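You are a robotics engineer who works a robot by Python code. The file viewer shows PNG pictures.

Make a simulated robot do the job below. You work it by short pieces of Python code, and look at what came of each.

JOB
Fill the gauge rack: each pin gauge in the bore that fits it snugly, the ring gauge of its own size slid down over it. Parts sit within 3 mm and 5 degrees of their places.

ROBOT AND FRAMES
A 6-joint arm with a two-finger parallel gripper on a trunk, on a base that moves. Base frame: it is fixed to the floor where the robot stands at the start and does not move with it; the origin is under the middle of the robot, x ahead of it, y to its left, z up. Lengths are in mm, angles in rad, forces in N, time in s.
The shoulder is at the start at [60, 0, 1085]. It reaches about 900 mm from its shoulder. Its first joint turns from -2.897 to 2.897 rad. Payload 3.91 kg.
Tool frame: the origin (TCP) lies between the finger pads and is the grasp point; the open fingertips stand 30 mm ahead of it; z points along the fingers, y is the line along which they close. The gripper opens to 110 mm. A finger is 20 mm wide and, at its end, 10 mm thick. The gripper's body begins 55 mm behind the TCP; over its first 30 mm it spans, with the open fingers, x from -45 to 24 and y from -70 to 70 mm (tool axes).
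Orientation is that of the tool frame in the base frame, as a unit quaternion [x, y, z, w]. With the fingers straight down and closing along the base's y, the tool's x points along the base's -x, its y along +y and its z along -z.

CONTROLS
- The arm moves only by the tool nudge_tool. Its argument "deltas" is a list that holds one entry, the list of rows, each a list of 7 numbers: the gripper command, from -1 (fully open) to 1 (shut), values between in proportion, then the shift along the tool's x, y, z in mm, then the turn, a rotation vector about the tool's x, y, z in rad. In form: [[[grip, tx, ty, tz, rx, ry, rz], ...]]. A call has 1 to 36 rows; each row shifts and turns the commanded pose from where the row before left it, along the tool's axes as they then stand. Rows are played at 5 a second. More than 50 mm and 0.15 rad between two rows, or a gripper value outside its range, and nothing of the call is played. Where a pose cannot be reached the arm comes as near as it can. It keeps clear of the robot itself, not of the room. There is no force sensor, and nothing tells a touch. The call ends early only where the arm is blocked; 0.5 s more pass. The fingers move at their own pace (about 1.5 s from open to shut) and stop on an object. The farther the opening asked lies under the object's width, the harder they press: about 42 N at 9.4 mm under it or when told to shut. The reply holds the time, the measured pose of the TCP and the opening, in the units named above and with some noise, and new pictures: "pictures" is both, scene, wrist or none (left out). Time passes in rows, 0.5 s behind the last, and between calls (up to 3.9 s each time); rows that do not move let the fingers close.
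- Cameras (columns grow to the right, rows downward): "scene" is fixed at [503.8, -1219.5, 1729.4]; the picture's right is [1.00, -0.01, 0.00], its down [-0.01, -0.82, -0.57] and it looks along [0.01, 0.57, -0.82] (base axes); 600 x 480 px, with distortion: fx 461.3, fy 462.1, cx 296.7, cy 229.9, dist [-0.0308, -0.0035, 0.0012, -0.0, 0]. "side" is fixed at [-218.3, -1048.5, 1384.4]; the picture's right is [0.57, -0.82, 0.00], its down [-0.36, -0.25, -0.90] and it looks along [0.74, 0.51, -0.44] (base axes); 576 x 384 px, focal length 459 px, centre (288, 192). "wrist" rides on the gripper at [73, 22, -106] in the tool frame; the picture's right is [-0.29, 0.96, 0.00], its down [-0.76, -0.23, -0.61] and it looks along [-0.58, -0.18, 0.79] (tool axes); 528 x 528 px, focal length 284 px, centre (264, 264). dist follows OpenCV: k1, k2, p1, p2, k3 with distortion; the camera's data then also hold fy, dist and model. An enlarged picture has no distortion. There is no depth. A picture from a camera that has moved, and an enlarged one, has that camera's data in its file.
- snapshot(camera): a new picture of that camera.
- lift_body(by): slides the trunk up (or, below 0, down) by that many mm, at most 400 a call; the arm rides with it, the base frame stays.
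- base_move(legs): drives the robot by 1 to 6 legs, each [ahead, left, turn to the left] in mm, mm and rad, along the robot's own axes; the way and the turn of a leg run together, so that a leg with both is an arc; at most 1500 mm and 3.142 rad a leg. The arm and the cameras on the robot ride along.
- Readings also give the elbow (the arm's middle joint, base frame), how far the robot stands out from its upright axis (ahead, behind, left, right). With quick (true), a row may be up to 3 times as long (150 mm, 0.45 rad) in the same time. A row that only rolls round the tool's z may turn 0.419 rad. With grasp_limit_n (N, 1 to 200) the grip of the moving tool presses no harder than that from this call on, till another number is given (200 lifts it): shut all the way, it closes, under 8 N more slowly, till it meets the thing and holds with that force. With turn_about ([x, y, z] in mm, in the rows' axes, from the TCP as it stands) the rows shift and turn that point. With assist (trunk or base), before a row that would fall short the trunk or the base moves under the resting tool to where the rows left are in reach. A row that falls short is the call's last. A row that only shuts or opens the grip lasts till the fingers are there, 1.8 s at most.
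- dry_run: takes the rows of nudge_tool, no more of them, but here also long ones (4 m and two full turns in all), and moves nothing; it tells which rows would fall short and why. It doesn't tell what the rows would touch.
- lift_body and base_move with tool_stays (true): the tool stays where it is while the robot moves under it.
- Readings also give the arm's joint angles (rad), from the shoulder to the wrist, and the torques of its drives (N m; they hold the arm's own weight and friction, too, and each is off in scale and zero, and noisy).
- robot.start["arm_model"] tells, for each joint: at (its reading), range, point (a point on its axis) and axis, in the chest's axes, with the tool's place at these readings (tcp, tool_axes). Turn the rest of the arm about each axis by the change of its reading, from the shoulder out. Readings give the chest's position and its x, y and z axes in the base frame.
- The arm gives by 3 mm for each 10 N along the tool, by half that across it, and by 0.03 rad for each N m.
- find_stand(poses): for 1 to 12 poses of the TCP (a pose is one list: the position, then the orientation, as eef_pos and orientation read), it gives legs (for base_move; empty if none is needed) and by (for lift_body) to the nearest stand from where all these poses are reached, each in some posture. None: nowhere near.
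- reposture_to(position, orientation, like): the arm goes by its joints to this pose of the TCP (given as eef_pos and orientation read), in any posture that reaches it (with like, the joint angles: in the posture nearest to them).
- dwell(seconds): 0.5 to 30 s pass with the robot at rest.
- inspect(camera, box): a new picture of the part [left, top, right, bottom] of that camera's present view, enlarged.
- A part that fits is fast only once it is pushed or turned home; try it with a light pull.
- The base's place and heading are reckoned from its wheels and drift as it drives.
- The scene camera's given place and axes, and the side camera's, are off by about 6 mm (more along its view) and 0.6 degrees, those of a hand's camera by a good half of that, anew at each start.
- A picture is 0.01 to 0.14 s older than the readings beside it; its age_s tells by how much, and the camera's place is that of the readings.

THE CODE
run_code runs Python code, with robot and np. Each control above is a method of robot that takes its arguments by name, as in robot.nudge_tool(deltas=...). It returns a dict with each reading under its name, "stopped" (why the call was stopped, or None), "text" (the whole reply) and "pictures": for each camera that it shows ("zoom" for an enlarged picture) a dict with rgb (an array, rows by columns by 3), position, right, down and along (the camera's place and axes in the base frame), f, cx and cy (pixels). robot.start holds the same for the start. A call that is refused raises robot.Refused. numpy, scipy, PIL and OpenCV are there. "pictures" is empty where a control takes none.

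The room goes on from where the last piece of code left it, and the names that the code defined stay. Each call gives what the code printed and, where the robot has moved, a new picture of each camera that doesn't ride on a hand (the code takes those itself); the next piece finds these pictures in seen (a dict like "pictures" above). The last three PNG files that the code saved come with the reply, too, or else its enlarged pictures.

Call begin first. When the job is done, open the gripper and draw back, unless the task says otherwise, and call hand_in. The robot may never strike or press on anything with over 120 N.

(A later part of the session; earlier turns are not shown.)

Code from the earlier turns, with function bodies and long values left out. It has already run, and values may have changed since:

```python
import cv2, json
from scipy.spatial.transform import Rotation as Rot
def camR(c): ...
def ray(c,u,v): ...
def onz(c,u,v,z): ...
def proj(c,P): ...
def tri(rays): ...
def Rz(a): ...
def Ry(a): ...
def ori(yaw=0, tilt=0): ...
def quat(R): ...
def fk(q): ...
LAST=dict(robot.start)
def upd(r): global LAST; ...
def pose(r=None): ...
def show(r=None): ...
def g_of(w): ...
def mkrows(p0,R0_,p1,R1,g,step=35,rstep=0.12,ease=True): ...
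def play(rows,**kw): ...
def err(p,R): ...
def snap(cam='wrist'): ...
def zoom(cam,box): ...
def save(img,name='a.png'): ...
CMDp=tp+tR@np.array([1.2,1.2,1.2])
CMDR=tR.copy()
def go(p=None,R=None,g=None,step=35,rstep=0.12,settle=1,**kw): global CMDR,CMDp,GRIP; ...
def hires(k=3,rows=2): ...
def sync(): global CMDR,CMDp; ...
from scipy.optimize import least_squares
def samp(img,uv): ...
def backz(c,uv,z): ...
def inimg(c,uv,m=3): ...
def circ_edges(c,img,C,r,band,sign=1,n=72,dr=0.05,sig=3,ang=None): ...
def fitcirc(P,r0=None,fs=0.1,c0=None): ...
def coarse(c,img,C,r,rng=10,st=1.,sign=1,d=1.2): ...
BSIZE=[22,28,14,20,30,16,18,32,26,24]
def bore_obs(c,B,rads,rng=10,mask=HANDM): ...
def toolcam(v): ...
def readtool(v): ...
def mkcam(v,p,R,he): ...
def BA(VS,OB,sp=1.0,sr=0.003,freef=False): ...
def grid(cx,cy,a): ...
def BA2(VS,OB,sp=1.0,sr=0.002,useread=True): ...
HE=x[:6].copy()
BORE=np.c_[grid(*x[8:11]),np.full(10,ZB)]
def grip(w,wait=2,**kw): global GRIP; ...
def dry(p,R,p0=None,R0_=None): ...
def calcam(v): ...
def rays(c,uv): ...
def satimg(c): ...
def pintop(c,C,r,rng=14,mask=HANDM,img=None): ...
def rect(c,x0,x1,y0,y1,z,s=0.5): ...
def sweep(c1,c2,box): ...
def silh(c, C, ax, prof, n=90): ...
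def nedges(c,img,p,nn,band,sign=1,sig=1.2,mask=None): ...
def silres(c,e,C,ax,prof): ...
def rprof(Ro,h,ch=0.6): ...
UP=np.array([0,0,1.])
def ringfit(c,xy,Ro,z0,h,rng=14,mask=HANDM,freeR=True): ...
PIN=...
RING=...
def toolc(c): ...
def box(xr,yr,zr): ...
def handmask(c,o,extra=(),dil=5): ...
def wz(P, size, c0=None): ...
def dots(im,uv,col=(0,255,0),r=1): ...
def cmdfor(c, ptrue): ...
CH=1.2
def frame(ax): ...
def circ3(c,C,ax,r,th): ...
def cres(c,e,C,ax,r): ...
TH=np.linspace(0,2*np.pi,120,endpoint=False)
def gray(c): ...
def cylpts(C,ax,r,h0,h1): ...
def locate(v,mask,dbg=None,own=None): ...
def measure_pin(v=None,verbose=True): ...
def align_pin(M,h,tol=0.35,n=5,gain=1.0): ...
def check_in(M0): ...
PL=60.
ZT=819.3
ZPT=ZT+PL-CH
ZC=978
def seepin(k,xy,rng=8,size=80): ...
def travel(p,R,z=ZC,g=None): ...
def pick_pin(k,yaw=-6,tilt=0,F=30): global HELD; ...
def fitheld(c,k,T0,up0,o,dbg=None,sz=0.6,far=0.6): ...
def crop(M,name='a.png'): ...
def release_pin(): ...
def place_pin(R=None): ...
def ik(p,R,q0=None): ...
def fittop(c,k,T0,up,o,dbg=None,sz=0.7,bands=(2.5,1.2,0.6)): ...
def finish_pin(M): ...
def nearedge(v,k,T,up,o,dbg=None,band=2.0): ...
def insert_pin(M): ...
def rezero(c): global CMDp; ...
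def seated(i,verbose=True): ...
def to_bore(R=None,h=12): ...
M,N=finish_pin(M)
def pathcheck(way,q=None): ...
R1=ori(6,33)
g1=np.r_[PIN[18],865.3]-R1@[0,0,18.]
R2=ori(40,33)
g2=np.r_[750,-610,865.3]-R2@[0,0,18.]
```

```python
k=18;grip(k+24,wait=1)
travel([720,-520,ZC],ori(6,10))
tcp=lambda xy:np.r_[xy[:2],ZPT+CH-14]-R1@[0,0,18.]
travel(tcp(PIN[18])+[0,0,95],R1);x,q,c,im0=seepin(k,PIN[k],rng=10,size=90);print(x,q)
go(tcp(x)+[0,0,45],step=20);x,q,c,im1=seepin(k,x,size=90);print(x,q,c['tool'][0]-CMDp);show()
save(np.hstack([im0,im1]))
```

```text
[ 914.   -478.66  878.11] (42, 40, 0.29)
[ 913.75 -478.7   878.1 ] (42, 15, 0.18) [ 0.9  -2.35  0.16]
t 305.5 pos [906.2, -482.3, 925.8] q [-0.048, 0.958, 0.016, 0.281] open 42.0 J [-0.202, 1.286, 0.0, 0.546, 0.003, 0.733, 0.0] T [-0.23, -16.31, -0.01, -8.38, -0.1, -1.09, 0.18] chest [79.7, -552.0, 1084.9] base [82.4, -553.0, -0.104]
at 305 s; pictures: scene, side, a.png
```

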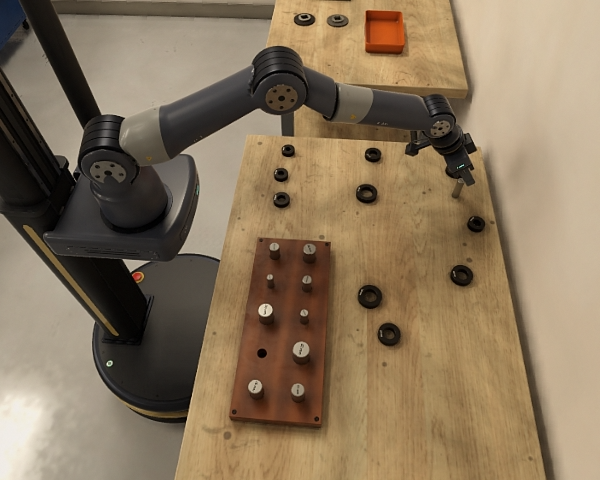

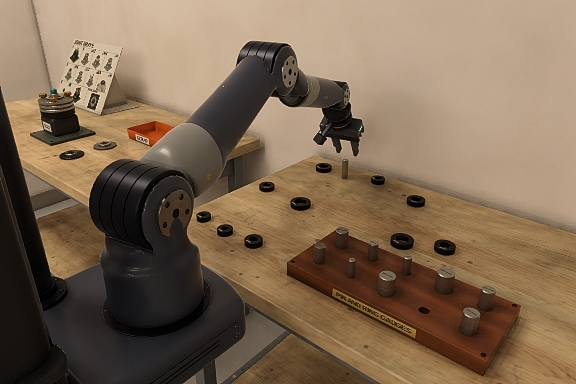

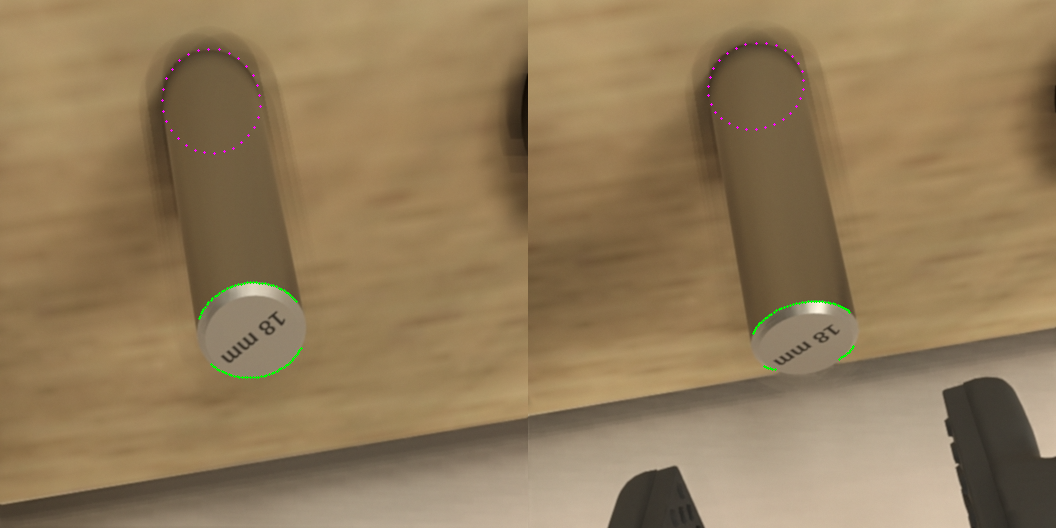

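```python
PIN[18]=(913.9,-478.7);x=np.r_[PIN[18],ZPT]
go(cmdfor(c,tcp(x)),step=12)
c=wz(x-[0,0,22],100);im=c['rgb'].copy()
dots(im,circ3(c,x,UP,9,TH[::4])[0],(255,0,255));dots(im,circ3(c,x-UP*57.6,UP,9,TH[::4])[0],(255,0,255))
ct=toolc(c);T=R1.T@(x-tcp(x))
dots(im,circ3(ct,T,R1.T@UP,9,TH[::4])[0],(0,255,0));dots(im,circ3(ct,T-R1.T@UP*57.6,R1.T@UP,9,TH[::4])[0],(0,255,0))
print(tcp(x)-c['tool'][0]);save(cv2.resize(im,None,fx=1.6,fy=1.6));show()
```

```text
[ 0.76 -0.09  0.62]
t 307.1 pos [903.5, -479.0, 880.4] q [-0.047, 0.958, 0.015, 0.282] open 42.0 J [-0.206, 1.354, 0.0, 0.55, 0.0, 0.661, 0.005] T [-0.22, -16.71, -0.08, -7.57, -0.02, -1.11, 0.18] chest [79.8, -552.0, 1084.9] base [82.4, -553.0, -0.104]
at 307 s; pictures: scene, side, a.png
```

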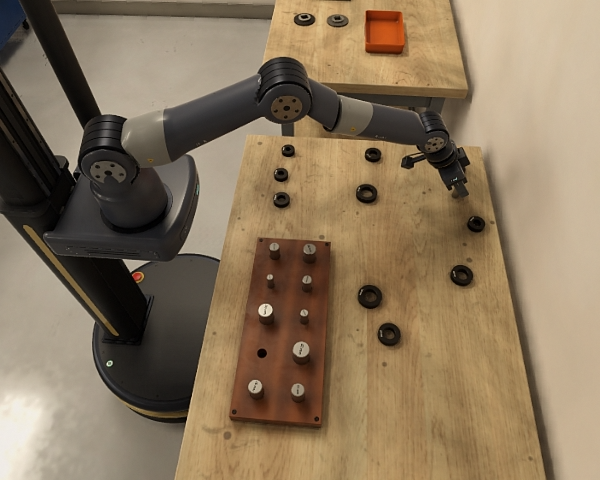

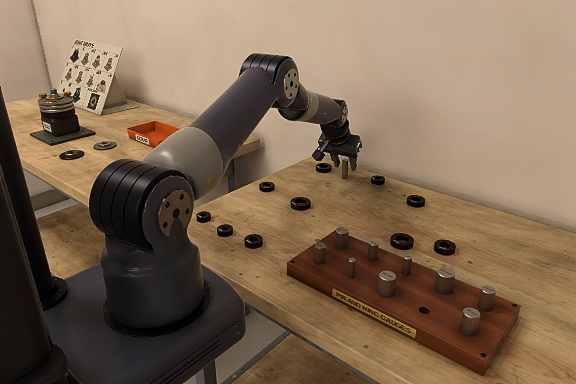

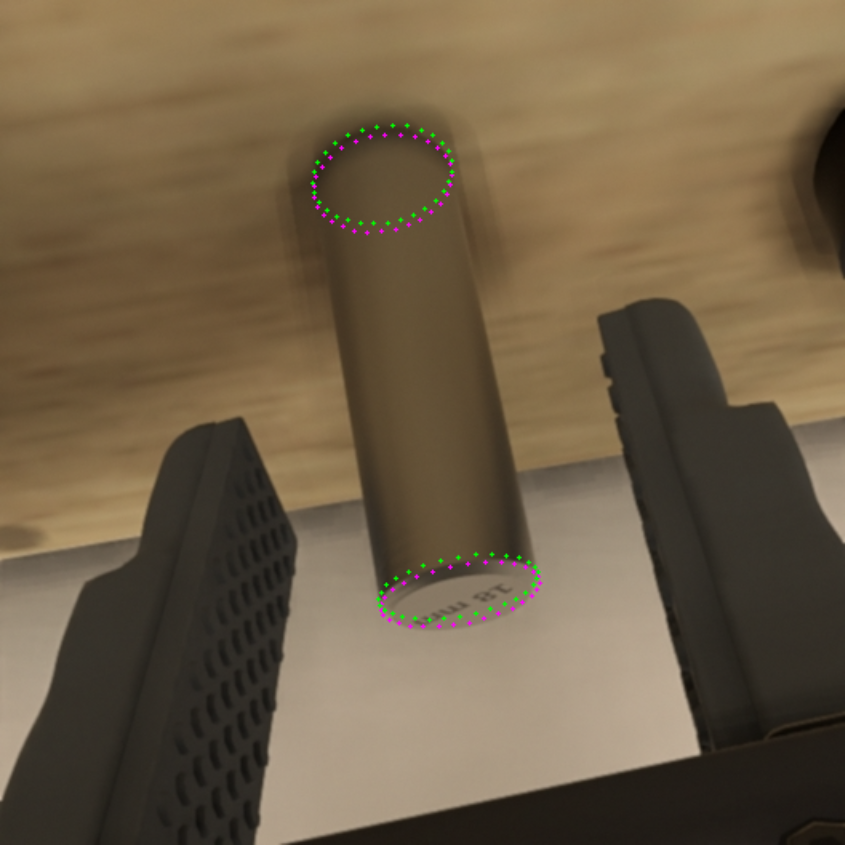

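```python
p,Rt=c['tool'];T=Rt.T@(x-p);T[1]=-.25;HELD=dict(k=18,T=T,up=Rt.T@UP,R=R1)
print(grip(None,wait=3,grasp_limit_n=24))
def heldview():
    c=wz(pose()[0]+pose()[1]@(HELD['T']-22*HELD['up']),100);im=c['rgb'].copy();ct=toolc(c)
    for h in (0,57.6): dots(im,circ3(ct,HELD['T']-HELD['up']*h,HELD['up'],HELD['k']/2,TH[::4])[0],(0,255,0))
    return c,im
c,im0=heldview()
go(CMDp+[0,0,15],step=8,settle=0);go(CMDp+[0,0,35],step=20,settle=0)
dest=np.r_[750,-610,ZPT]-R2@T
go(dest+[0,0,50],R2,step=25,rstep=0.08)
go(dest+[0,0,6],step=12);c,im1=heldview();p,Rt=c['tool']
print('bottom',p+Rt@(T-HELD['up']*(PL-CH)),'lean',Rt@HELD['up']*1000);show();save(np.hstack([im0,im1]))
```

```text
16.9
bottom [ 750.6  -610.9   826.93] lean [ -6.23  -1.49 999.98]
t 315.4 pos [741.9, -617.1, 888.1] q [-0.326, 0.901, 0.098, 0.27] open 16.9 J [0.145, 1.025, 0.0, 1.25, 0.803, 0.665, -1.538] T [-0.3, -14.05, -0.12, -6.04, 0.47, -0.11, 0.15] chest [79.4, -552.5, 1084.9] base [82.4, -553.0, -0.104]
at 315 s; pictures: scene, side, a.png
```

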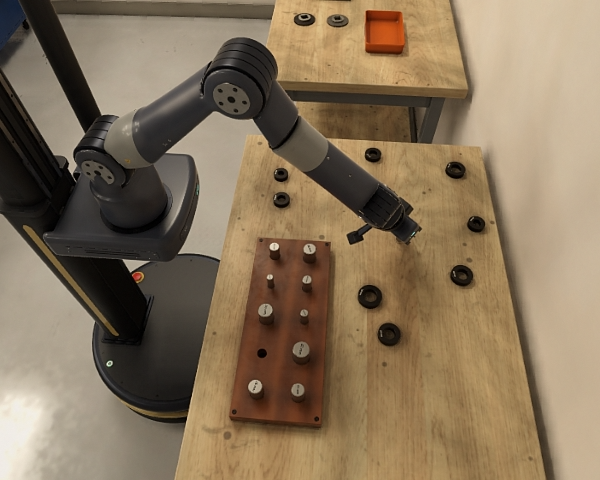

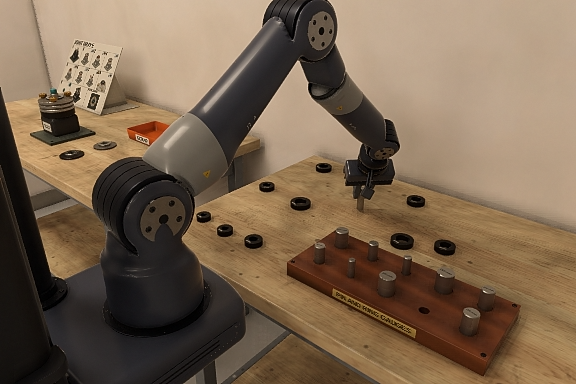

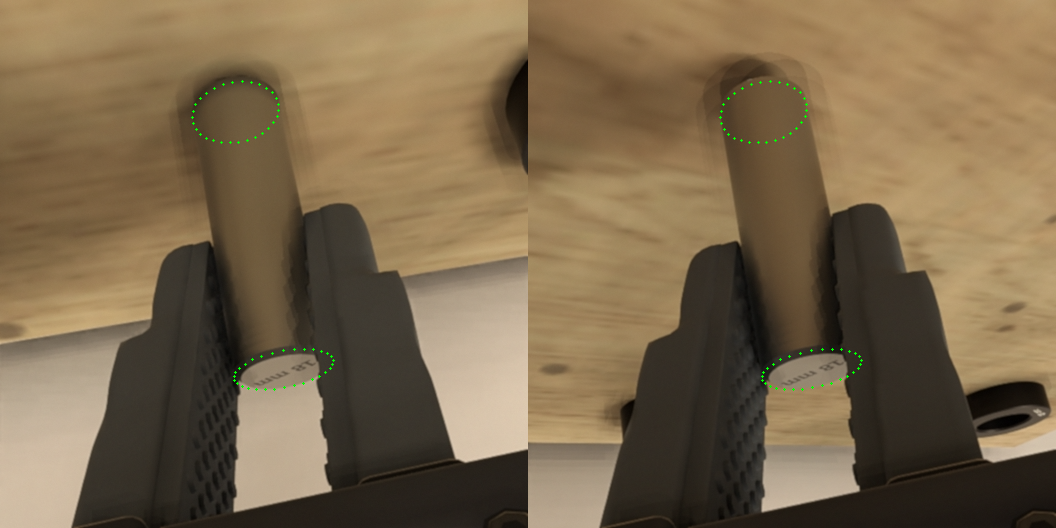

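```python
go(CMDp+[0,0,-5],step=3);show()
for i in range(3):
    go(CMDp+[0,0,-1.3],step=3);show()
c,im0=heldview();p,Rt=c['tool'];b=p+Rt@(T-HELD['up']*(PL-CH));print('bottom',b,p-CMDp)
save(im0)
```

```text
t 316.4 pos [743.3, -617.0, 882.2] q [-0.326, 0.901, 0.097, 0.269] open 16.9 J [0.143, 1.035, 0.0, 1.248, 0.812, 0.656, -1.548] T [-0.19, -13.75, 0.04, -6.53, 0.62, -0.19, 0.12] chest [79.5, -552.5, 1084.9] base [82.4, -553.0, -0.104]
t 316.9 pos [742.7, -616.5, 880.7] q [-0.326, 0.901, 0.097, 0.269] open 16.9 J [0.143, 1.037, 0.0, 1.248, 0.813, 0.656, -1.55] T [-0.27, -13.2, -0.01, -5.93, 0.4, -0.13, 0.15] chest [79.3, -552.5, 1084.9] base [82.4, -553.0, -0.104]
t 317.4 pos [742.6, -616.5, 880.7] q [-0.326, 0.901, 0.098, 0.27] open 16.9 J [0.143, 1.038, 0.0, 1.248, 0.815, 0.654, -1.552] T [-0.18, -12.3, -0.05, -5.09, 0.34, -0.16, 0.07] chest [79.2, -552.5, 1084.9] base [82.4, -553.0, -0.104]
t 318.0 pos [742.5, -616.6, 880.7] q [-0.326, 0.901, 0.098, 0.27] open 16.9 J [0.145, 1.038, 0.0, 1.248, 0.819, 0.654, -1.553] T [0.2, -10.32, 0.02, -4.02, -0.04, -0.24, 0.03] chest [79.0, -552.5, 1085.0] base [82.4, -553.0, -0.104]
bottom [ 750.93 -610.99  819.56] [ 0.48 -1.18  3.1 ]
at 318 s; pictures: scene, side, a.png
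```

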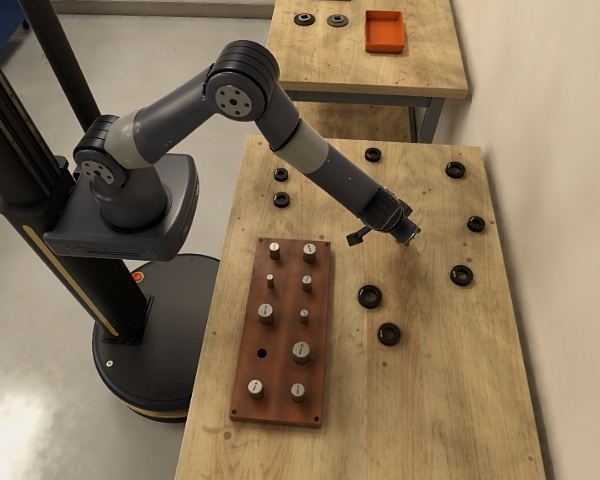

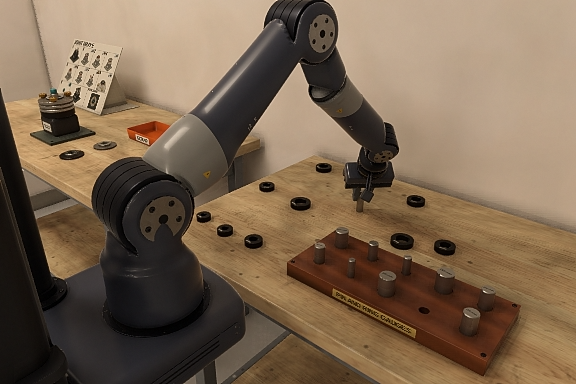

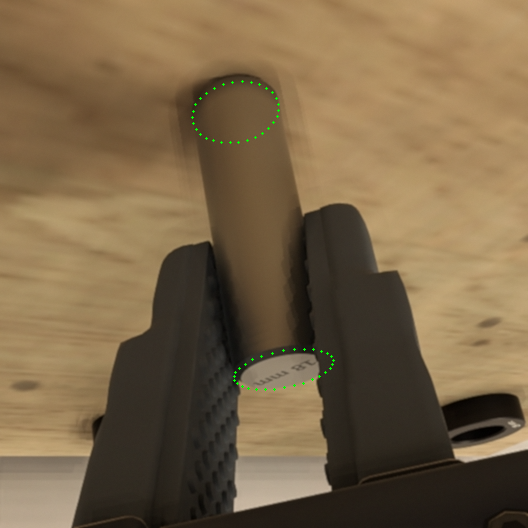

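```python
go(CMDp+[0,0,2.2]);show();grip(18+24,wait=2)
go(CMDp+[0,0,50],step=15)
PIN[18]=(750.9,-611)
x,q,c,im=seepin(18,PIN[18],size=90);print(x,q);PIN[18]=tuple(x[:2])
pick_pin(18,yaw=0,tilt=0,F=24);M=to_bore(ori(-6,0));M,N=finish_pin(M)
```

```text
t 318.6 pos [742.6, -616.5, 880.7] q [-0.325, 0.901, 0.098, 0.269] open 16.9 J [0.143, 1.037, 0.0, 1.248, 0.815, 0.654, -1.552] T [-0.37, -13.58, -0.2, -5.3, 0.28, 0.02, 0.19] chest [79.4, -552.5, 1084.8] base [82.4, -553.0, -0.104]
[ 748.93 -611.96  878.08] (42, 40, 0.46)
seen [ 749.98 -610.74  878.09] (42, 39, 0.42)
  seen [ 750.34 -610.94  878.09] (38, 40, 0.28) d [ 0.77 -1.22  0.44]
  seen [ 749.03 -610.63  878.09] (37, 40, 0.76) d [-0.94  0.78  0.55]
opening 17.4
T [0.95 0.   4.67] z samples [ 0.39 -0.02]
held T [ 0.99 -0.14  4.92] tilt mrad [-2.56  0.56  0.01] (21, 25, 50, 0.19) | loc ([(4, 24), (4, 24), (6, 29), (8, 25), (8, 25)], 0.43, [0.45, -0.15, -0.21], [0.4, -0.7, -0.9]) 
   bottom-bore [ 1.48 -1.07 10.49] lean mrad [-1.59 -0.87] tool-cmd [ 1.31 -0.85 -1.25]
held T [ 1.02 -0.15  4.88] tilt mrad [-2.64  0.84  0.01] (21, 26, 50, 0.16) | loc ([(4, 24), (4, 24), (8, 24), (8, 24)], 0.24, [0.96, -0.74, -0.2], [0.1, 0.0, -0.1]) 
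   bottom-bore [-0.93 -0.13  3.47] lean mrad [ 0.35 -1.85] tool-cmd [ 0.53 -1.04 -1.31]
held T [ 0.99 -0.15  4.92] tilt mrad [-2.53  0.5   0.01] (21, 26, 50, 0.16) | loc ([(4, 24), (4, 24), (6, 20), (8, 25), (8, 25)], 0.37, [0.53, -0.32, 0.13], [0.4, -0.6, -0.8]) 
   bottom-bore [0.62 0.59 3.51] lean mrad [ 0.1  -1.44] tool-cmd [ 1.11 -0.42 -1.26]
held T [ 1.   -0.14  4.91] tilt mrad [-2.42  0.26  0.01] (21, 26, 50, 0.11) | loc ([(4, 24), (4, 24), (6, 19), (8, 25), (8, 25)], 0.29, [0.84, -0.44, 0.29], [0.3, -0.5, -0.6]) 
   bottom-bore [0.09 0.2  3.6 ] lean mrad [-0.15 -1.49] tool-cmd [ 1.2  -0.23 -1.17]
  top-bore [-0.66  0.11 -3.43] slip [-0.] tool-cmd [ 0.44 -0.22 -1.1 ] T [0.27, -10.2, -0.15, -5.09, -0.06, 0.16, 0.03] 0.28
  top-bore [ -0.22  -0.41 -10.77] slip [-0.01] tool-cmd [ 0.9  -0.76 -0.87] T [0.12, -10.72, -0.07, -5.73, -0.01, -0.17, 0.09] 0.25
  top-bore [ -0.48  -0.27 -20.35] slip [-0.01] tool-cmd [ 0.63 -0.61 -1.72] T [0.13, -10.82, -0.14, -5.0, 0.02, -0.19, 0.07] 0.2
  top-bore [ -0.65   0.23 -21.14] slip [-0.02] tool-cmd [ 0.44 -0.11 -1.  ] T [-0.14, -10.61, -0.01, -4.89, -0.26, 0.39, 0.13] 0.24
  top-bore [ -0.42   0.04 -21.57] slip [-0.01] tool-cmd [ 0.69 -0.3   0.06] T [0.44, -10.2, -0.07, -4.16, -0.28, -0.15, 0.1] 0.22
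seated 18 dz,dy [-1.1  -0.24] 45 ([(3, 11), (4, 24), (4, 24), (5, 21), (7, 19), (8, 24), (8, 24)], 0.26, [0.55, -0.93, -1.1], [0.8, -0.5, -1.2])
at 346 s; pictures: scene, side, al.png, in.png, seated.png
```

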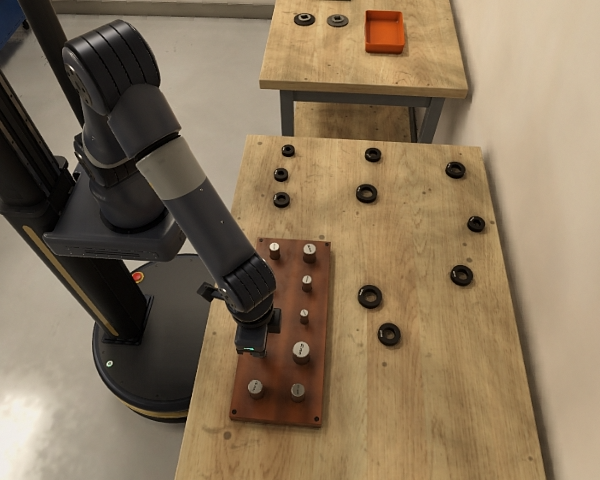

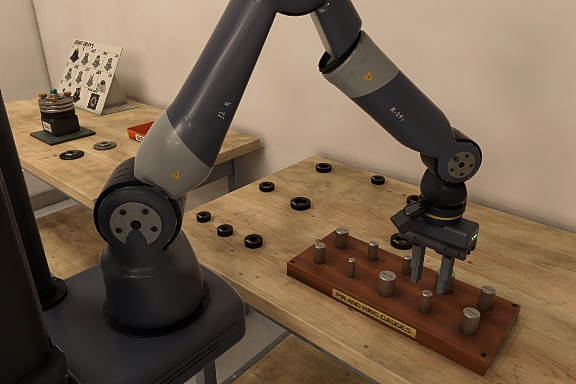

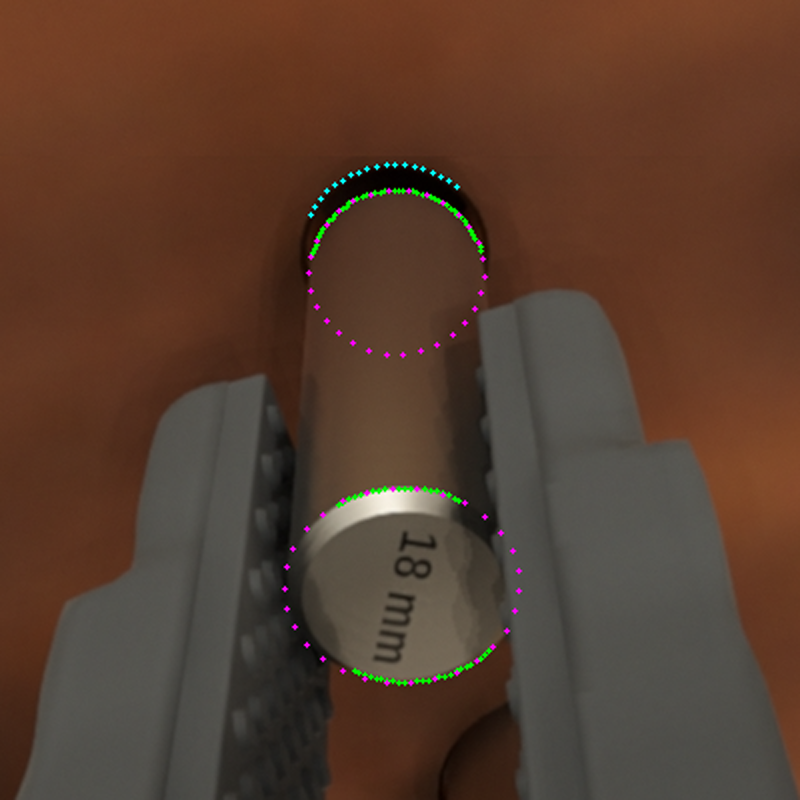

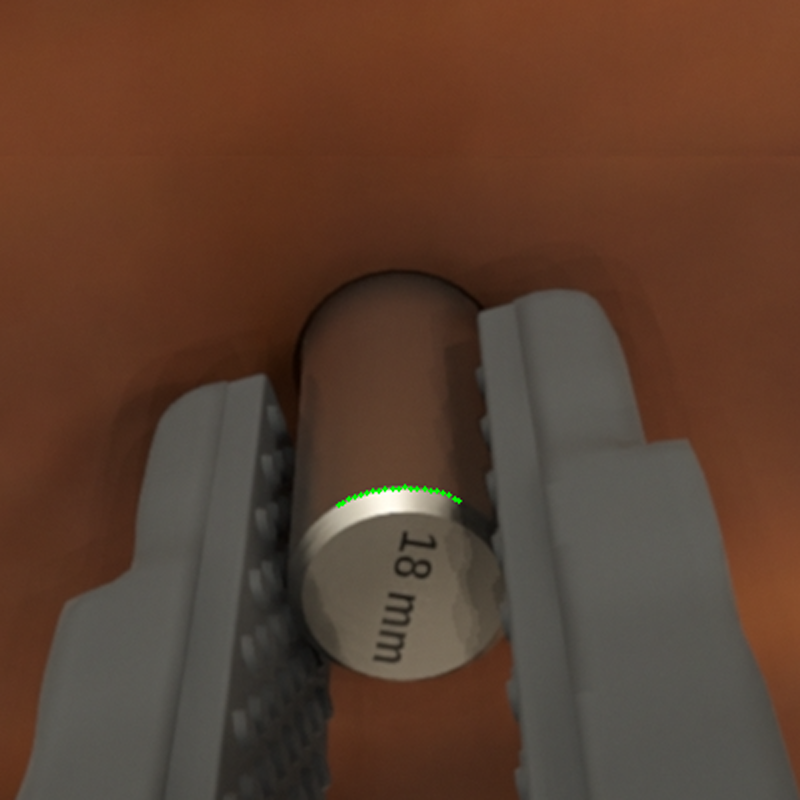

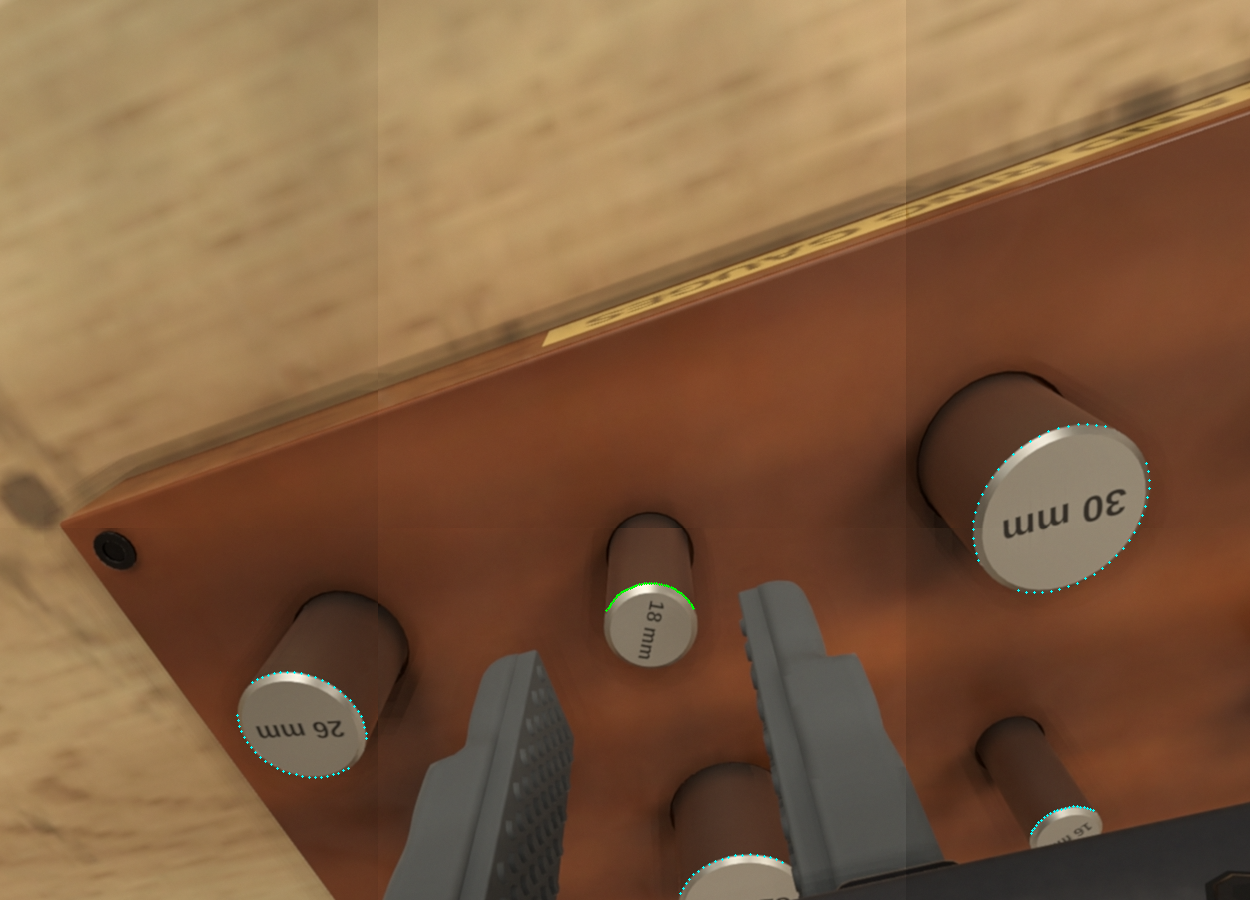

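```python
grip(110,wait=1)
PV=[]
for (x,y,z,yaw) in [(500,-930,985,-6),(510,-820,985,-6),(520,-710,985,-6),(500,-700,975,80),(480,-810,975,70),(470,-860,975,-95),(460,-960,975,-95),(485,-760,975,-95)]:
    travel([x,y,z],ori(yaw,0),z=975);PV.append(hires())
def top_edges(c,v,C,r,band,mask,S=None,Bl=None):
    p,nn,w=circ3(c,C,UP,r,TH[::2]);px=c['f']/np.linalg.norm(C-c['position'])
    kk=w>.2;e,g=nedges(c,Bl,p[kk],nn[kk],band*px,-1,mask=mask);e=e[g>2]
    kk=w<-.2;e2,g=nedges(c,S,p[kk],nn[kk],band*px,1,mask=mask);e2=e2[g>4]
    return e,e2
n=len(PV);C0=[calcam(v) for v in PV];IM=[(satimg(v),v['rgb'][...,2].astype(float)) for v in PV];mk=handmask(PV[0],110,dil=4)
Tn=np.c_[BORE[:,:2],np.full(10,888.0)];x=np.zeros(30+6*n+2)
def cams(x): return [mkcam(v,c['tool'][0]+d[:3],Rot.from_rotvec(d[3:]).as_matrix()@c['tool'][1],HE) for v,c,d in zip(PV,C0,x[30:-2].reshape(n,6))]
for band in (3,1.2,.7):
    F=[]
    for j,c in enumerate(cams(x)):
        for i in range(10):
            C=Tn[i]+x[3*i:3*i+3];vv=C-c['position']
            if vv@c['along']<60 or np.hypot(*vv[:2])>-vv[2]*1.0: continue
            e,e2=top_edges(c,PV[j],C,BSIZE[i]/2,band,mk,*IM[j])
            if len(e)>=12: F.append((j,i,e,e2 if len(e2)>=12 else e2[:0]))
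    def f(x):
        cs=cams(x);o=[]
        for j,i,e,e2 in F:
            C=Tn[i]+x[3*i:3*i+3];r=BSIZE[i]/2
            o+=[cres(cs[j],e,C,UP,r+x[-2])/.15,cres(cs[j],e2,C,UP,r+x[-1])/.3]
        y=np.concatenate(o);fs=max(1,2*band);y=np.sign(y)*fs*np.sqrt(np.log1p((y/fs)**2))
        D=x[30:-2].reshape(n,6);P=x[:30].reshape(10,3)
        return np.r_[y,2*D[:,:3].ravel()/1.0,2*D[:,3:].ravel()/.0015,2*P[:,:2].ravel()/.4,2*P[:,2]/1.5]
    s=least_squares(f,x,x_scale='jac');x=s.x
print(np.c_[BSIZE,x[:30].reshape(10,3),[sum(1 for q in F if q[1]==i) for i in range(10)]],x[-2:],np.median(np.abs(s.fun)))
print(x[30:-2].reshape(n,6)*[1,1,1,1000,1000,1000])
XT=x.copy()
```

```text
[[22.   -0.05 -0.04  3.92  3.  ]
 [28.    0.08  0.3  -0.13  4.  ]
 [14.   -0.17 -0.26 -0.2   5.  ]
 [20.    0.14 -0.25 -0.23  5.  ]
 [30.   -0.03 -0.32 -0.11  6.  ]
 [16.    0.16  0.19 -0.16  6.  ]
 [18.   -0.23 -0.1   0.03  5.  ]
 [32.    0.02  0.27  0.02  5.  ]
 [26.    0.1  -0.24  0.1   3.  ]
 [24.    0.09  0.2   0.18  4.  ]] [0.04 0.08] 0.18821801484765582
[[ 0.63  0.88  0.03  0.91 -0.73 -0.67]
 [-0.16  0.01 -0.2  -0.84  1.08  0.33]
 [-0.52 -0.06  0.12  1.12 -0.14  0.31]
 [ 0.13  0.76 -0.33  0.29  0.08 -1.  ]
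 [ 0.32 -0.65  0.24 -0.15 -0.29  1.16]
 [-0.46  0.58 -0.32 -0.02 -0.23 -1.14]
 [-0.03 -0.01 -0.23 -0.04 -0.1   0.2 ]
 [-0.6   0.01 -0.83 -1.01  0.32 -0.63]]
at 365 s; pictures: scene, side, 1240_zoom.png, 1241_zoom.png, 1242_zoom.png
```

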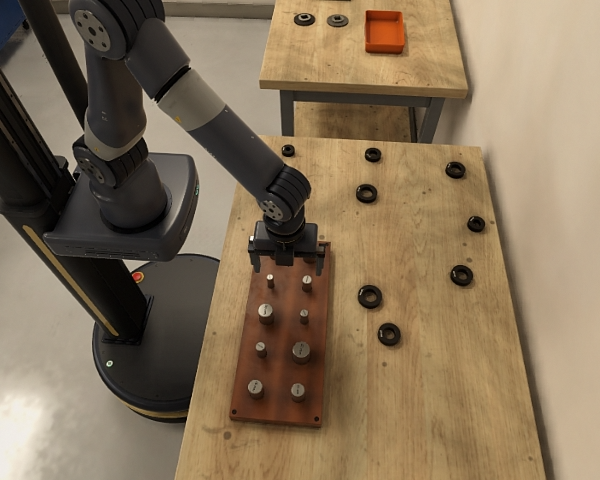

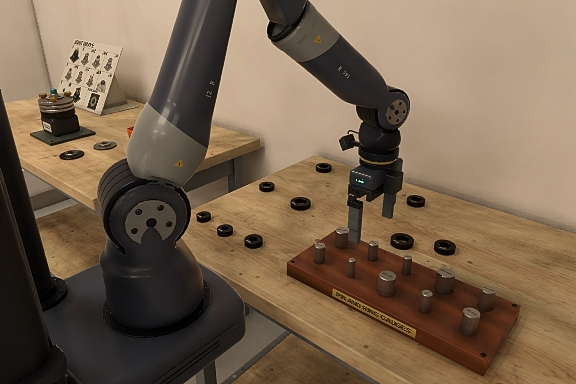

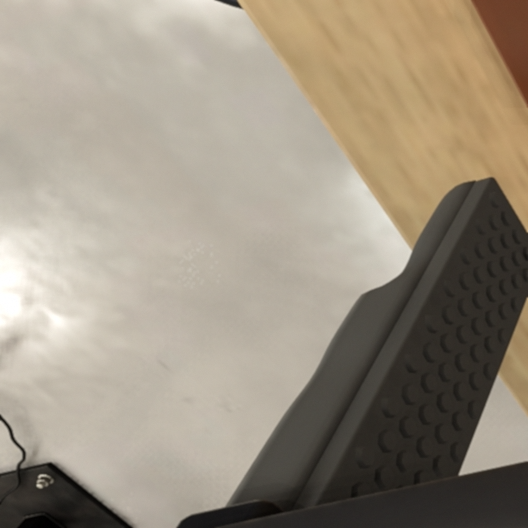

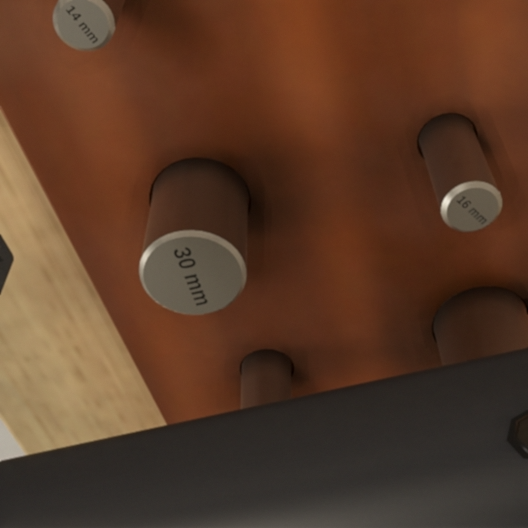

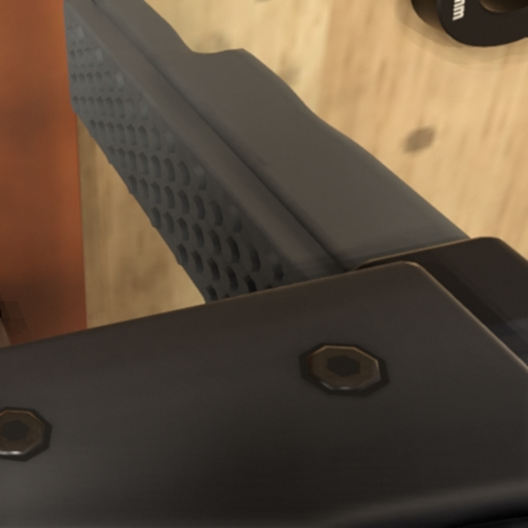

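```python
cs=cams(XT);tiles=[]
for j,i,e,e2 in F:
    if i!=0: continue
    im=PV[j]['rgb'].copy();dots(im,e);dots(im,e2,(0,255,255));dots(im,circ3(cs[j],Tn[0],UP,11,TH[::4])[0],(255,0,255))
    im=np.pad(im,((150,150),(150,150),(0,0)));u,v=proj(cs[j],Tn[0])[0].astype(int)+150
    tiles.append(cv2.resize(im[v-130:v+130,u-130:u+130],None,fx=2,fy=2));print(j,len(e),len(e2))
save(np.hstack(tiles))
```

```text
2 26 26
3 26 0
7 24 0
at 365 s; pictures: a.png
```

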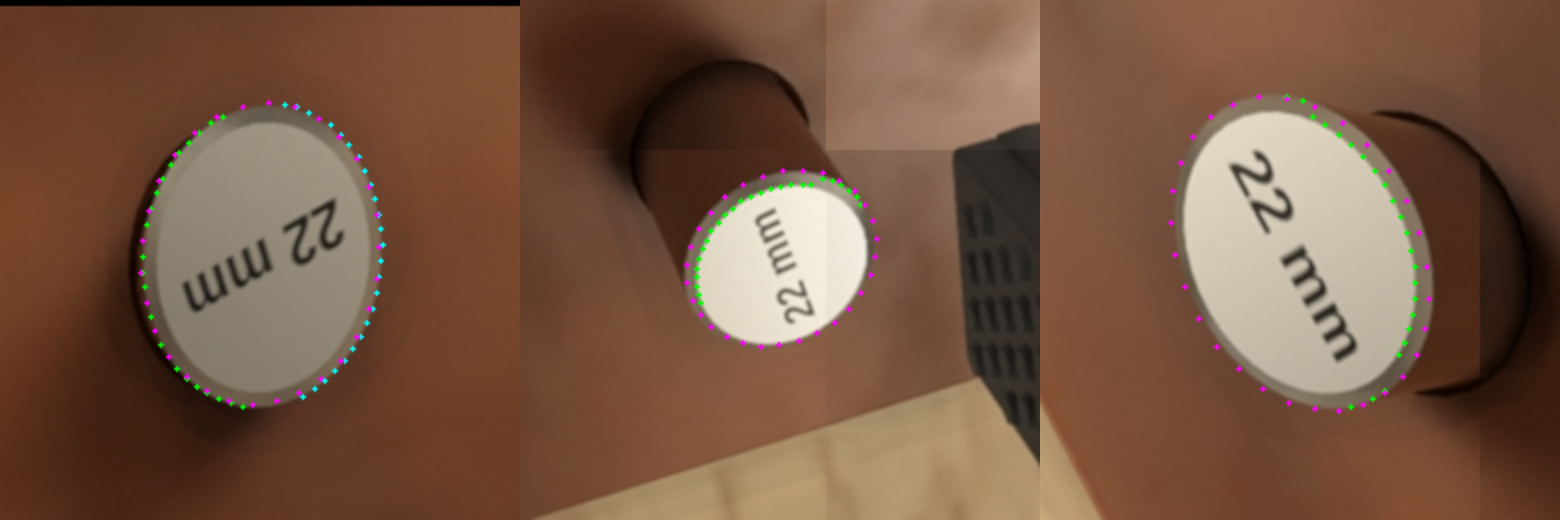

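```python
def blue(v): return np.minimum(v['rgb'][...,2].astype(float),115)
IM=[(satimg(v),blue(v)) for v in PV];x=np.zeros(30+6*n+2);x[30:]=XT[30:]
for band in (1.5,.7):
    F=[]
    for j,c in enumerate(cams(x)):
        for i in range(10):
            C=Tn[i]+x[3*i:3*i+3];vv=C-c['position']
            if vv@c['along']<60 or np.hypot(*vv[:2])>-vv[2]*1.0: continue
            e,e2=top_edges(c,PV[j],C,BSIZE[i]/2,band,mk,*IM[j])
            if len(e)>=12: F.append((j,i,e,e2 if len(e2)>=12 else e2[:0]))
    s=least_squares(f,x,x_scale='jac');x=s.x
print(np.c_[BSIZE,x[:30].reshape(10,3),[sum(1 for q in F if q[1]==i) for i in range(10)]],x[-2:],np.median(np.abs(s.fun)))
XT=x.copy();PINTOP={i:Tn[i]+x[3*i:3*i+3] for i in range(10)};DR=x[-2:].copy()
save(cv2.resize(PV[1]['rgb'],None,fx=.6,fy=.6,interpolation=cv2.INTER_AREA))
```

```text
[[22.    0.26  0.01 -0.    3.  ]
 [28.    0.05  0.26  0.03  4.  ]
 [14.   -0.19 -0.32  0.01  5.  ]
 [20.    0.1  -0.28 -0.07  5.  ]
 [30.   -0.04 -0.33  0.11  6.  ]
 [16.    0.1   0.19 -0.02  6.  ]
 [18.   -0.24 -0.07  0.2   5.  ]
 [32.   -0.03  0.29  0.12  5.  ]
 [26.    0.06 -0.22  0.21  3.  ]
 [24.    0.02  0.25  0.31  4.  ]] [0.05 0.09] 0.22591966960044083
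at 365 s; pictures: a.png
```

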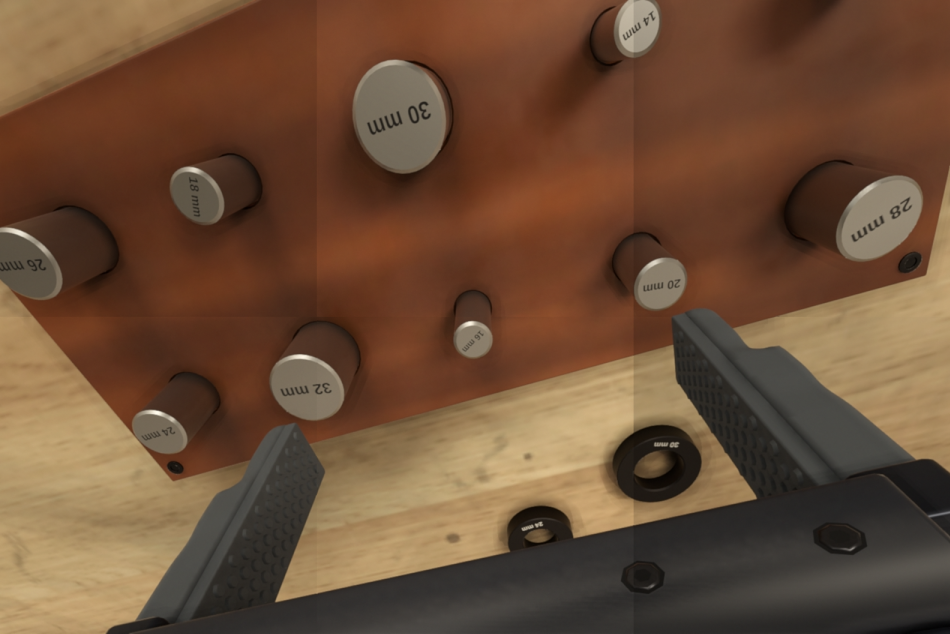

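```python
RH=14.
def locate2(v,mask,dbg=None):
    c0=calcam(v);p0,R0_=c0['tool'];S=satimg(v);Bl=blue(v);x=np.zeros(6)
    def cam(x): return mkcam(v,p0+x[:3],Rot.from_rotvec(x[3:]).as_matrix()@R0_,HE)
    for band in (2.5,1.2,0.6):
        c=cam(x);F=[]
        for i in range(10):
            C=PINTOP[i];vv=C-c['position']
            if vv@c['along']<60 or np.hypot(*vv[:2])>-vv[2]*1.5: continue
            e,e2=top_edges(c,v,C,BSIZE[i]/2,band,mask,S,Bl)
            if len(e)>=8: F.append((i,e,C,BSIZE[i]/2+DR[0],.15))
            if len(e2)>=8 and np.hypot(*vv[:2])<-vv[2]*1.0: F.append((i,e2,C,BSIZE[i]/2+DR[1],.3))
        def f(x):
            c=cam(x);y=np.concatenate([cres(c,e,C,UP,r)/sg for i,e,C,r,sg in F]+[np.zeros(1)]);fs=max(1,2*band)
            return np.r_[np.sign(y)*fs*np.sqrt(np.log1p((y/fs)**2)),2*x[:3]/1.0,2*x[3:]/0.0012]
        s=least_squares(f,x,x_scale=[1,1,1,.003,.003,.003]);x=s.x
    c=cam(x);c['tool']=(p0+x[:3],Rot.from_rotvec(x[3:]).as_matrix()@R0_)
    c['info']=([(BSIZE[i],len(e)) for i,e,*_ in F],round(float(np.median(np.abs(s.fun))),2),x[:3].round(2).tolist())
    if dbg is not None:
        for i,e,*_ in F: dots(dbg,e,(0,255,255))
    return c
def ring_edges(c,C,up,k,band,mask,img=None):
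    img=np.minimum(c['rgb'][...,0].astype(float),110) if img is None else img
    p,nn=silh(c,C,up,rprof(k/2+11,RH),120);e,G=nedges(c,img,p,nn,band*c['f']/np.linalg.norm(C-c['position']),mask=mask)
    return e[G>2.5]
def seering(k,xy,rng=8):
    c=wz(np.r_[xy[:2],ZT+7],k+22+2*rng+14);m=handmask(c,LAST['opening']);im=c['rgb'].copy()
    img=np.minimum(c['rgb'][...,0].astype(float),110)
    x=coarse(c,img,np.r_[xy[:2],ZT+7],k/2+11,rng,d=4)[0][:2];x=np.r_[x,0]
    for band in (4,1.5,.8):
        e=ring_edges(c,np.r_[x[:2],ZT],UP,k,band,m)
        s=least_squares(lambda y:silres(c,e,np.r_[y[:2],ZT],UP,rprof(k/2+11+y[2],RH)),x,loss='cauchy',f_scale=band/5);x=s.x
    dots(im,e)
    if len(e)<40 or abs(x[2])>1 or np.median(np.abs(s.fun))>0.3: save(im,'fail.png');raise RuntimeError(f'ring fit {x} {len(e)}')
    return np.r_[x[:2],ZT],(len(e),round(x[2],2),round(float(np.median(np.abs(s.fun))),2)),c,im
def fitring(v,k,C0,up0,o,dbg=None,sz=0.6):
    ct=toolc(v);m=handmask(v,o,dil=4);img=np.minimum(v['rgb'][...,0].astype(float),110)
    a=np.cross([0,1.,0],up0);a/=np.linalg.norm(a);x=np.zeros(4)
    def par(x):
        u=up0+x[3]*a;return C0+x[:3],u/np.linalg.norm(u)
    for band in (2.5,1.0,.6):
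        e=ring_edges(ct,*par(x),k,band,m,img)
        def f(x):
            y=silres(ct,e,*par(x),rprof(k/2+11,RH))/.15;fs=max(1,band*1.5)
            return np.r_[np.sign(y)*fs*np.sqrt(np.log1p((y/fs)**2)),(x[:3]@up0)/sz*4,x[3]/0.003]
        s=least_squares(f,x,x_scale=[1,1,1,.02]);x=s.x
    if dbg is not None: dots(dbg,e)
    return (*par(x),(len(e),round(float(np.median(np.abs(s.fun))),2)))
def pick_ring(k,yaw=0,F=25):
    global HELD
    R=ori(yaw,0);tcp=lambda xy:np.r_[xy[:2],ZT+32.8];w=k+22+18
    if abs(LAST['opening']-w)>3: grip(w,wait=1)
    travel(tcp(RING[k])+[0,0,35],R,z=955)
    x,q,c,im1=seering(k,RING[k]);print('seen',x,q)
    go(cmdfor(c,tcp(x)+[0,0,0.5]),step=12);zs=[]
    for it in range(3):
        x,q,c,im2=seering(k,x,rng=3);d=tcp(x)-c['tool'][0];zs.append(c['tool'][0][2]-CMDp[2]);print('  seen',x,q,'d',d)
        if abs(d@R[:,1])<0.9 and np.hypot(*d[:2])<1.3 and abs(d[2])<1.2: break
        if it<2: go(CMDp+d*[.8,.8,.7])
    p,Rt=c['tool'];o=grip(None,wait=3,grasp_limit_n=F);print('opening',o)
    assert k+22-3.5<o<k+23
    C=Rt.T@(x-p);C[1]=-.2;HELD=dict(k=k,C=C,up=Rt.T@UP,R=R,F=F)
    go(CMDp+[0,0,12],step=6,settle=0);go(CMDp+[0,0,40],step=20)
    c=wz(pose()[0]+pose()[1]@(C+7*HELD['up']),k+22+25);im3=c['rgb'].copy()
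    C2,u,info=fitring(c,k,C,HELD['up'],LAST['opening'],im3);print('C',C,'->',C2,'tilt',(u-HELD['up'])*1000,info)
    HELD['C']=C2;HELD['up']=u
    save(np.hstack([im1,im2,im3]),'pick.png')
pick_ring(32,yaw=0,F=28)
```

```text
seen [ 686.56 -470.71  819.3 ] (119, np.float64(-0.08), 0.03)
  seen [ 685.8  -470.77  819.3 ] (118, np.float64(-0.14), 0.04) d [-1.38  1.68 -1.04]
  seen [ 685.67 -469.7   819.3 ] (119, np.float64(-0.17), 0.04) d [-0.51  0.22 -0.86]
opening 53.3
C [ 0.7  -0.2  33.66] -> [ 0.15 -0.26 34.49] tilt [-5.44 -0.    0.04] (91, 0.37)
at 378 s; pictures: scene, side, pick.png
```

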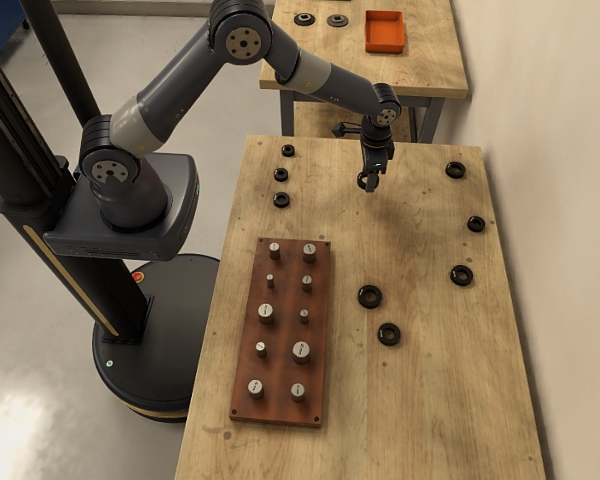

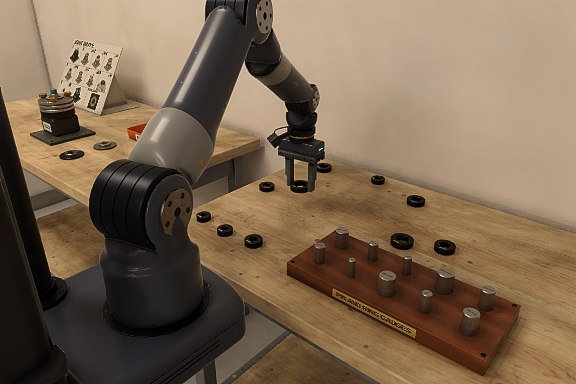

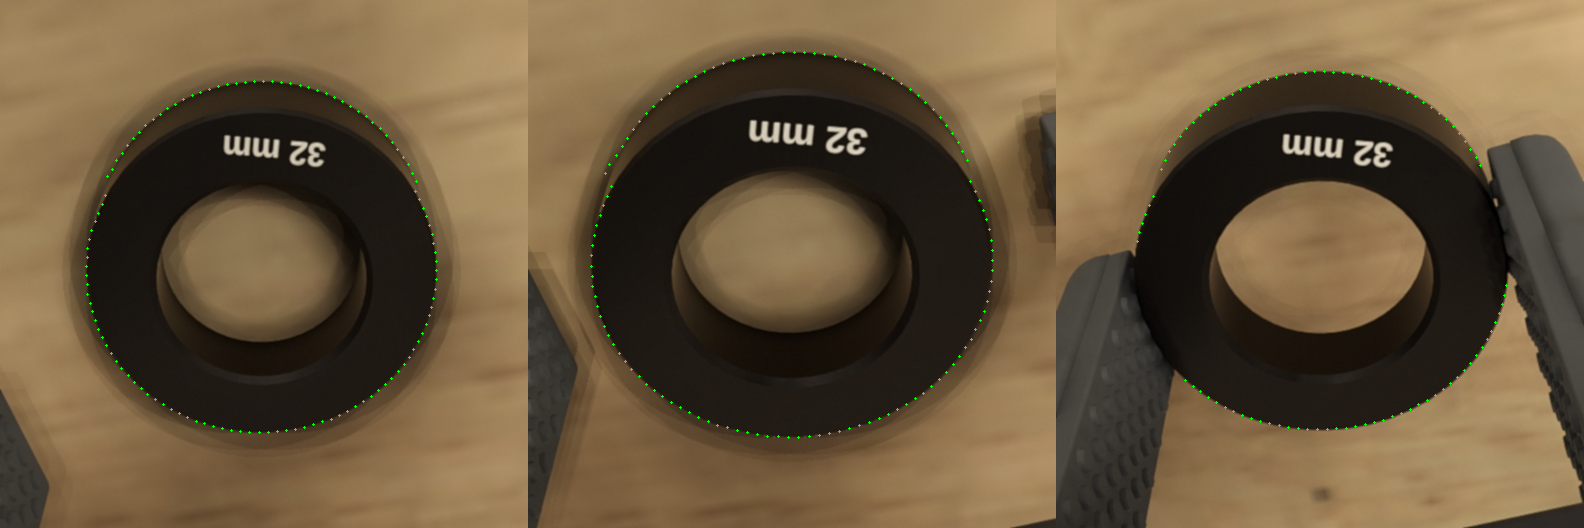

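```python
def holeres(c,e,C,ax,ri,ch):
    return np.maximum(cres(c,e,C+ax*ch,ax,ri),cres(c,e,C+ax*(RH-ch),ax,ri))
def hole_edges(c,C,up,ri,ch,band,mask,img):
    E=[]
    for h,ho in ((ch,RH-ch),(RH-ch,ch)):
        p,nn,w=circ3(c,C+up*h,up,ri,TH);kk=cres(c,p,C+up*ho,up,ri)<-1.0
        e,g=nedges(c,img,p[kk],nn[kk],band*c['f']/np.linalg.norm(C-c['position']),-1,mask=mask);E.append(e[g>2.5])
    return np.vstack(E)
v=wz(pose()[0]+pose()[1]@(HELD['C']+7*HELD['up']),70);ct=toolc(v);m=handmask(v,LAST['opening'],dil=4)
img=v['rgb'][...,0].astype(float);k=32
u0=c_up=pose()[1].T@UP;u0=HELD['up']+np.array([.00544,0,0]);u0/=np.linalg.norm(u0)
e=ring_edges(ct,HELD['C'],u0,k,1.0,m,img);eh=hole_edges(ct,HELD['C'],u0,16.2,1.0,1.2,m,img)
im=v['rgb'].copy();dots(im,e);dots(im,eh,(0,255,255))
for zfix in (33.,33.7,34.4):
    f=lambda y:np.r_[silres(ct,e,np.r_[y[:2],zfix],u0,rprof(27+y[2],RH,y[3])),holeres(ct,eh,np.r_[y[:2],zfix],u0,16+y[4],y[5])]
    s=least_squares(f,[.5,-.2,0,.8,.2,1.],loss='cauchy',f_scale=.1);print(zfix,s.x,np.median(np.abs(s.fun)).round(3))
save(cv2.resize((255*(im/255.)**.55).astype(np.uint8),None,fx=1.8,fy=1.8))
```

```text
33.0 [ 0.95  0.04 -0.32  0.62  0.06  1.32] 0.022
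33.7 [ 0.57 -0.07 -0.17  0.59  0.14  1.29] 0.022
34.4 [ 0.19 -0.18 -0.03  0.56  0.23  1.26] 0.022
at 378 s; pictures: a.png
```

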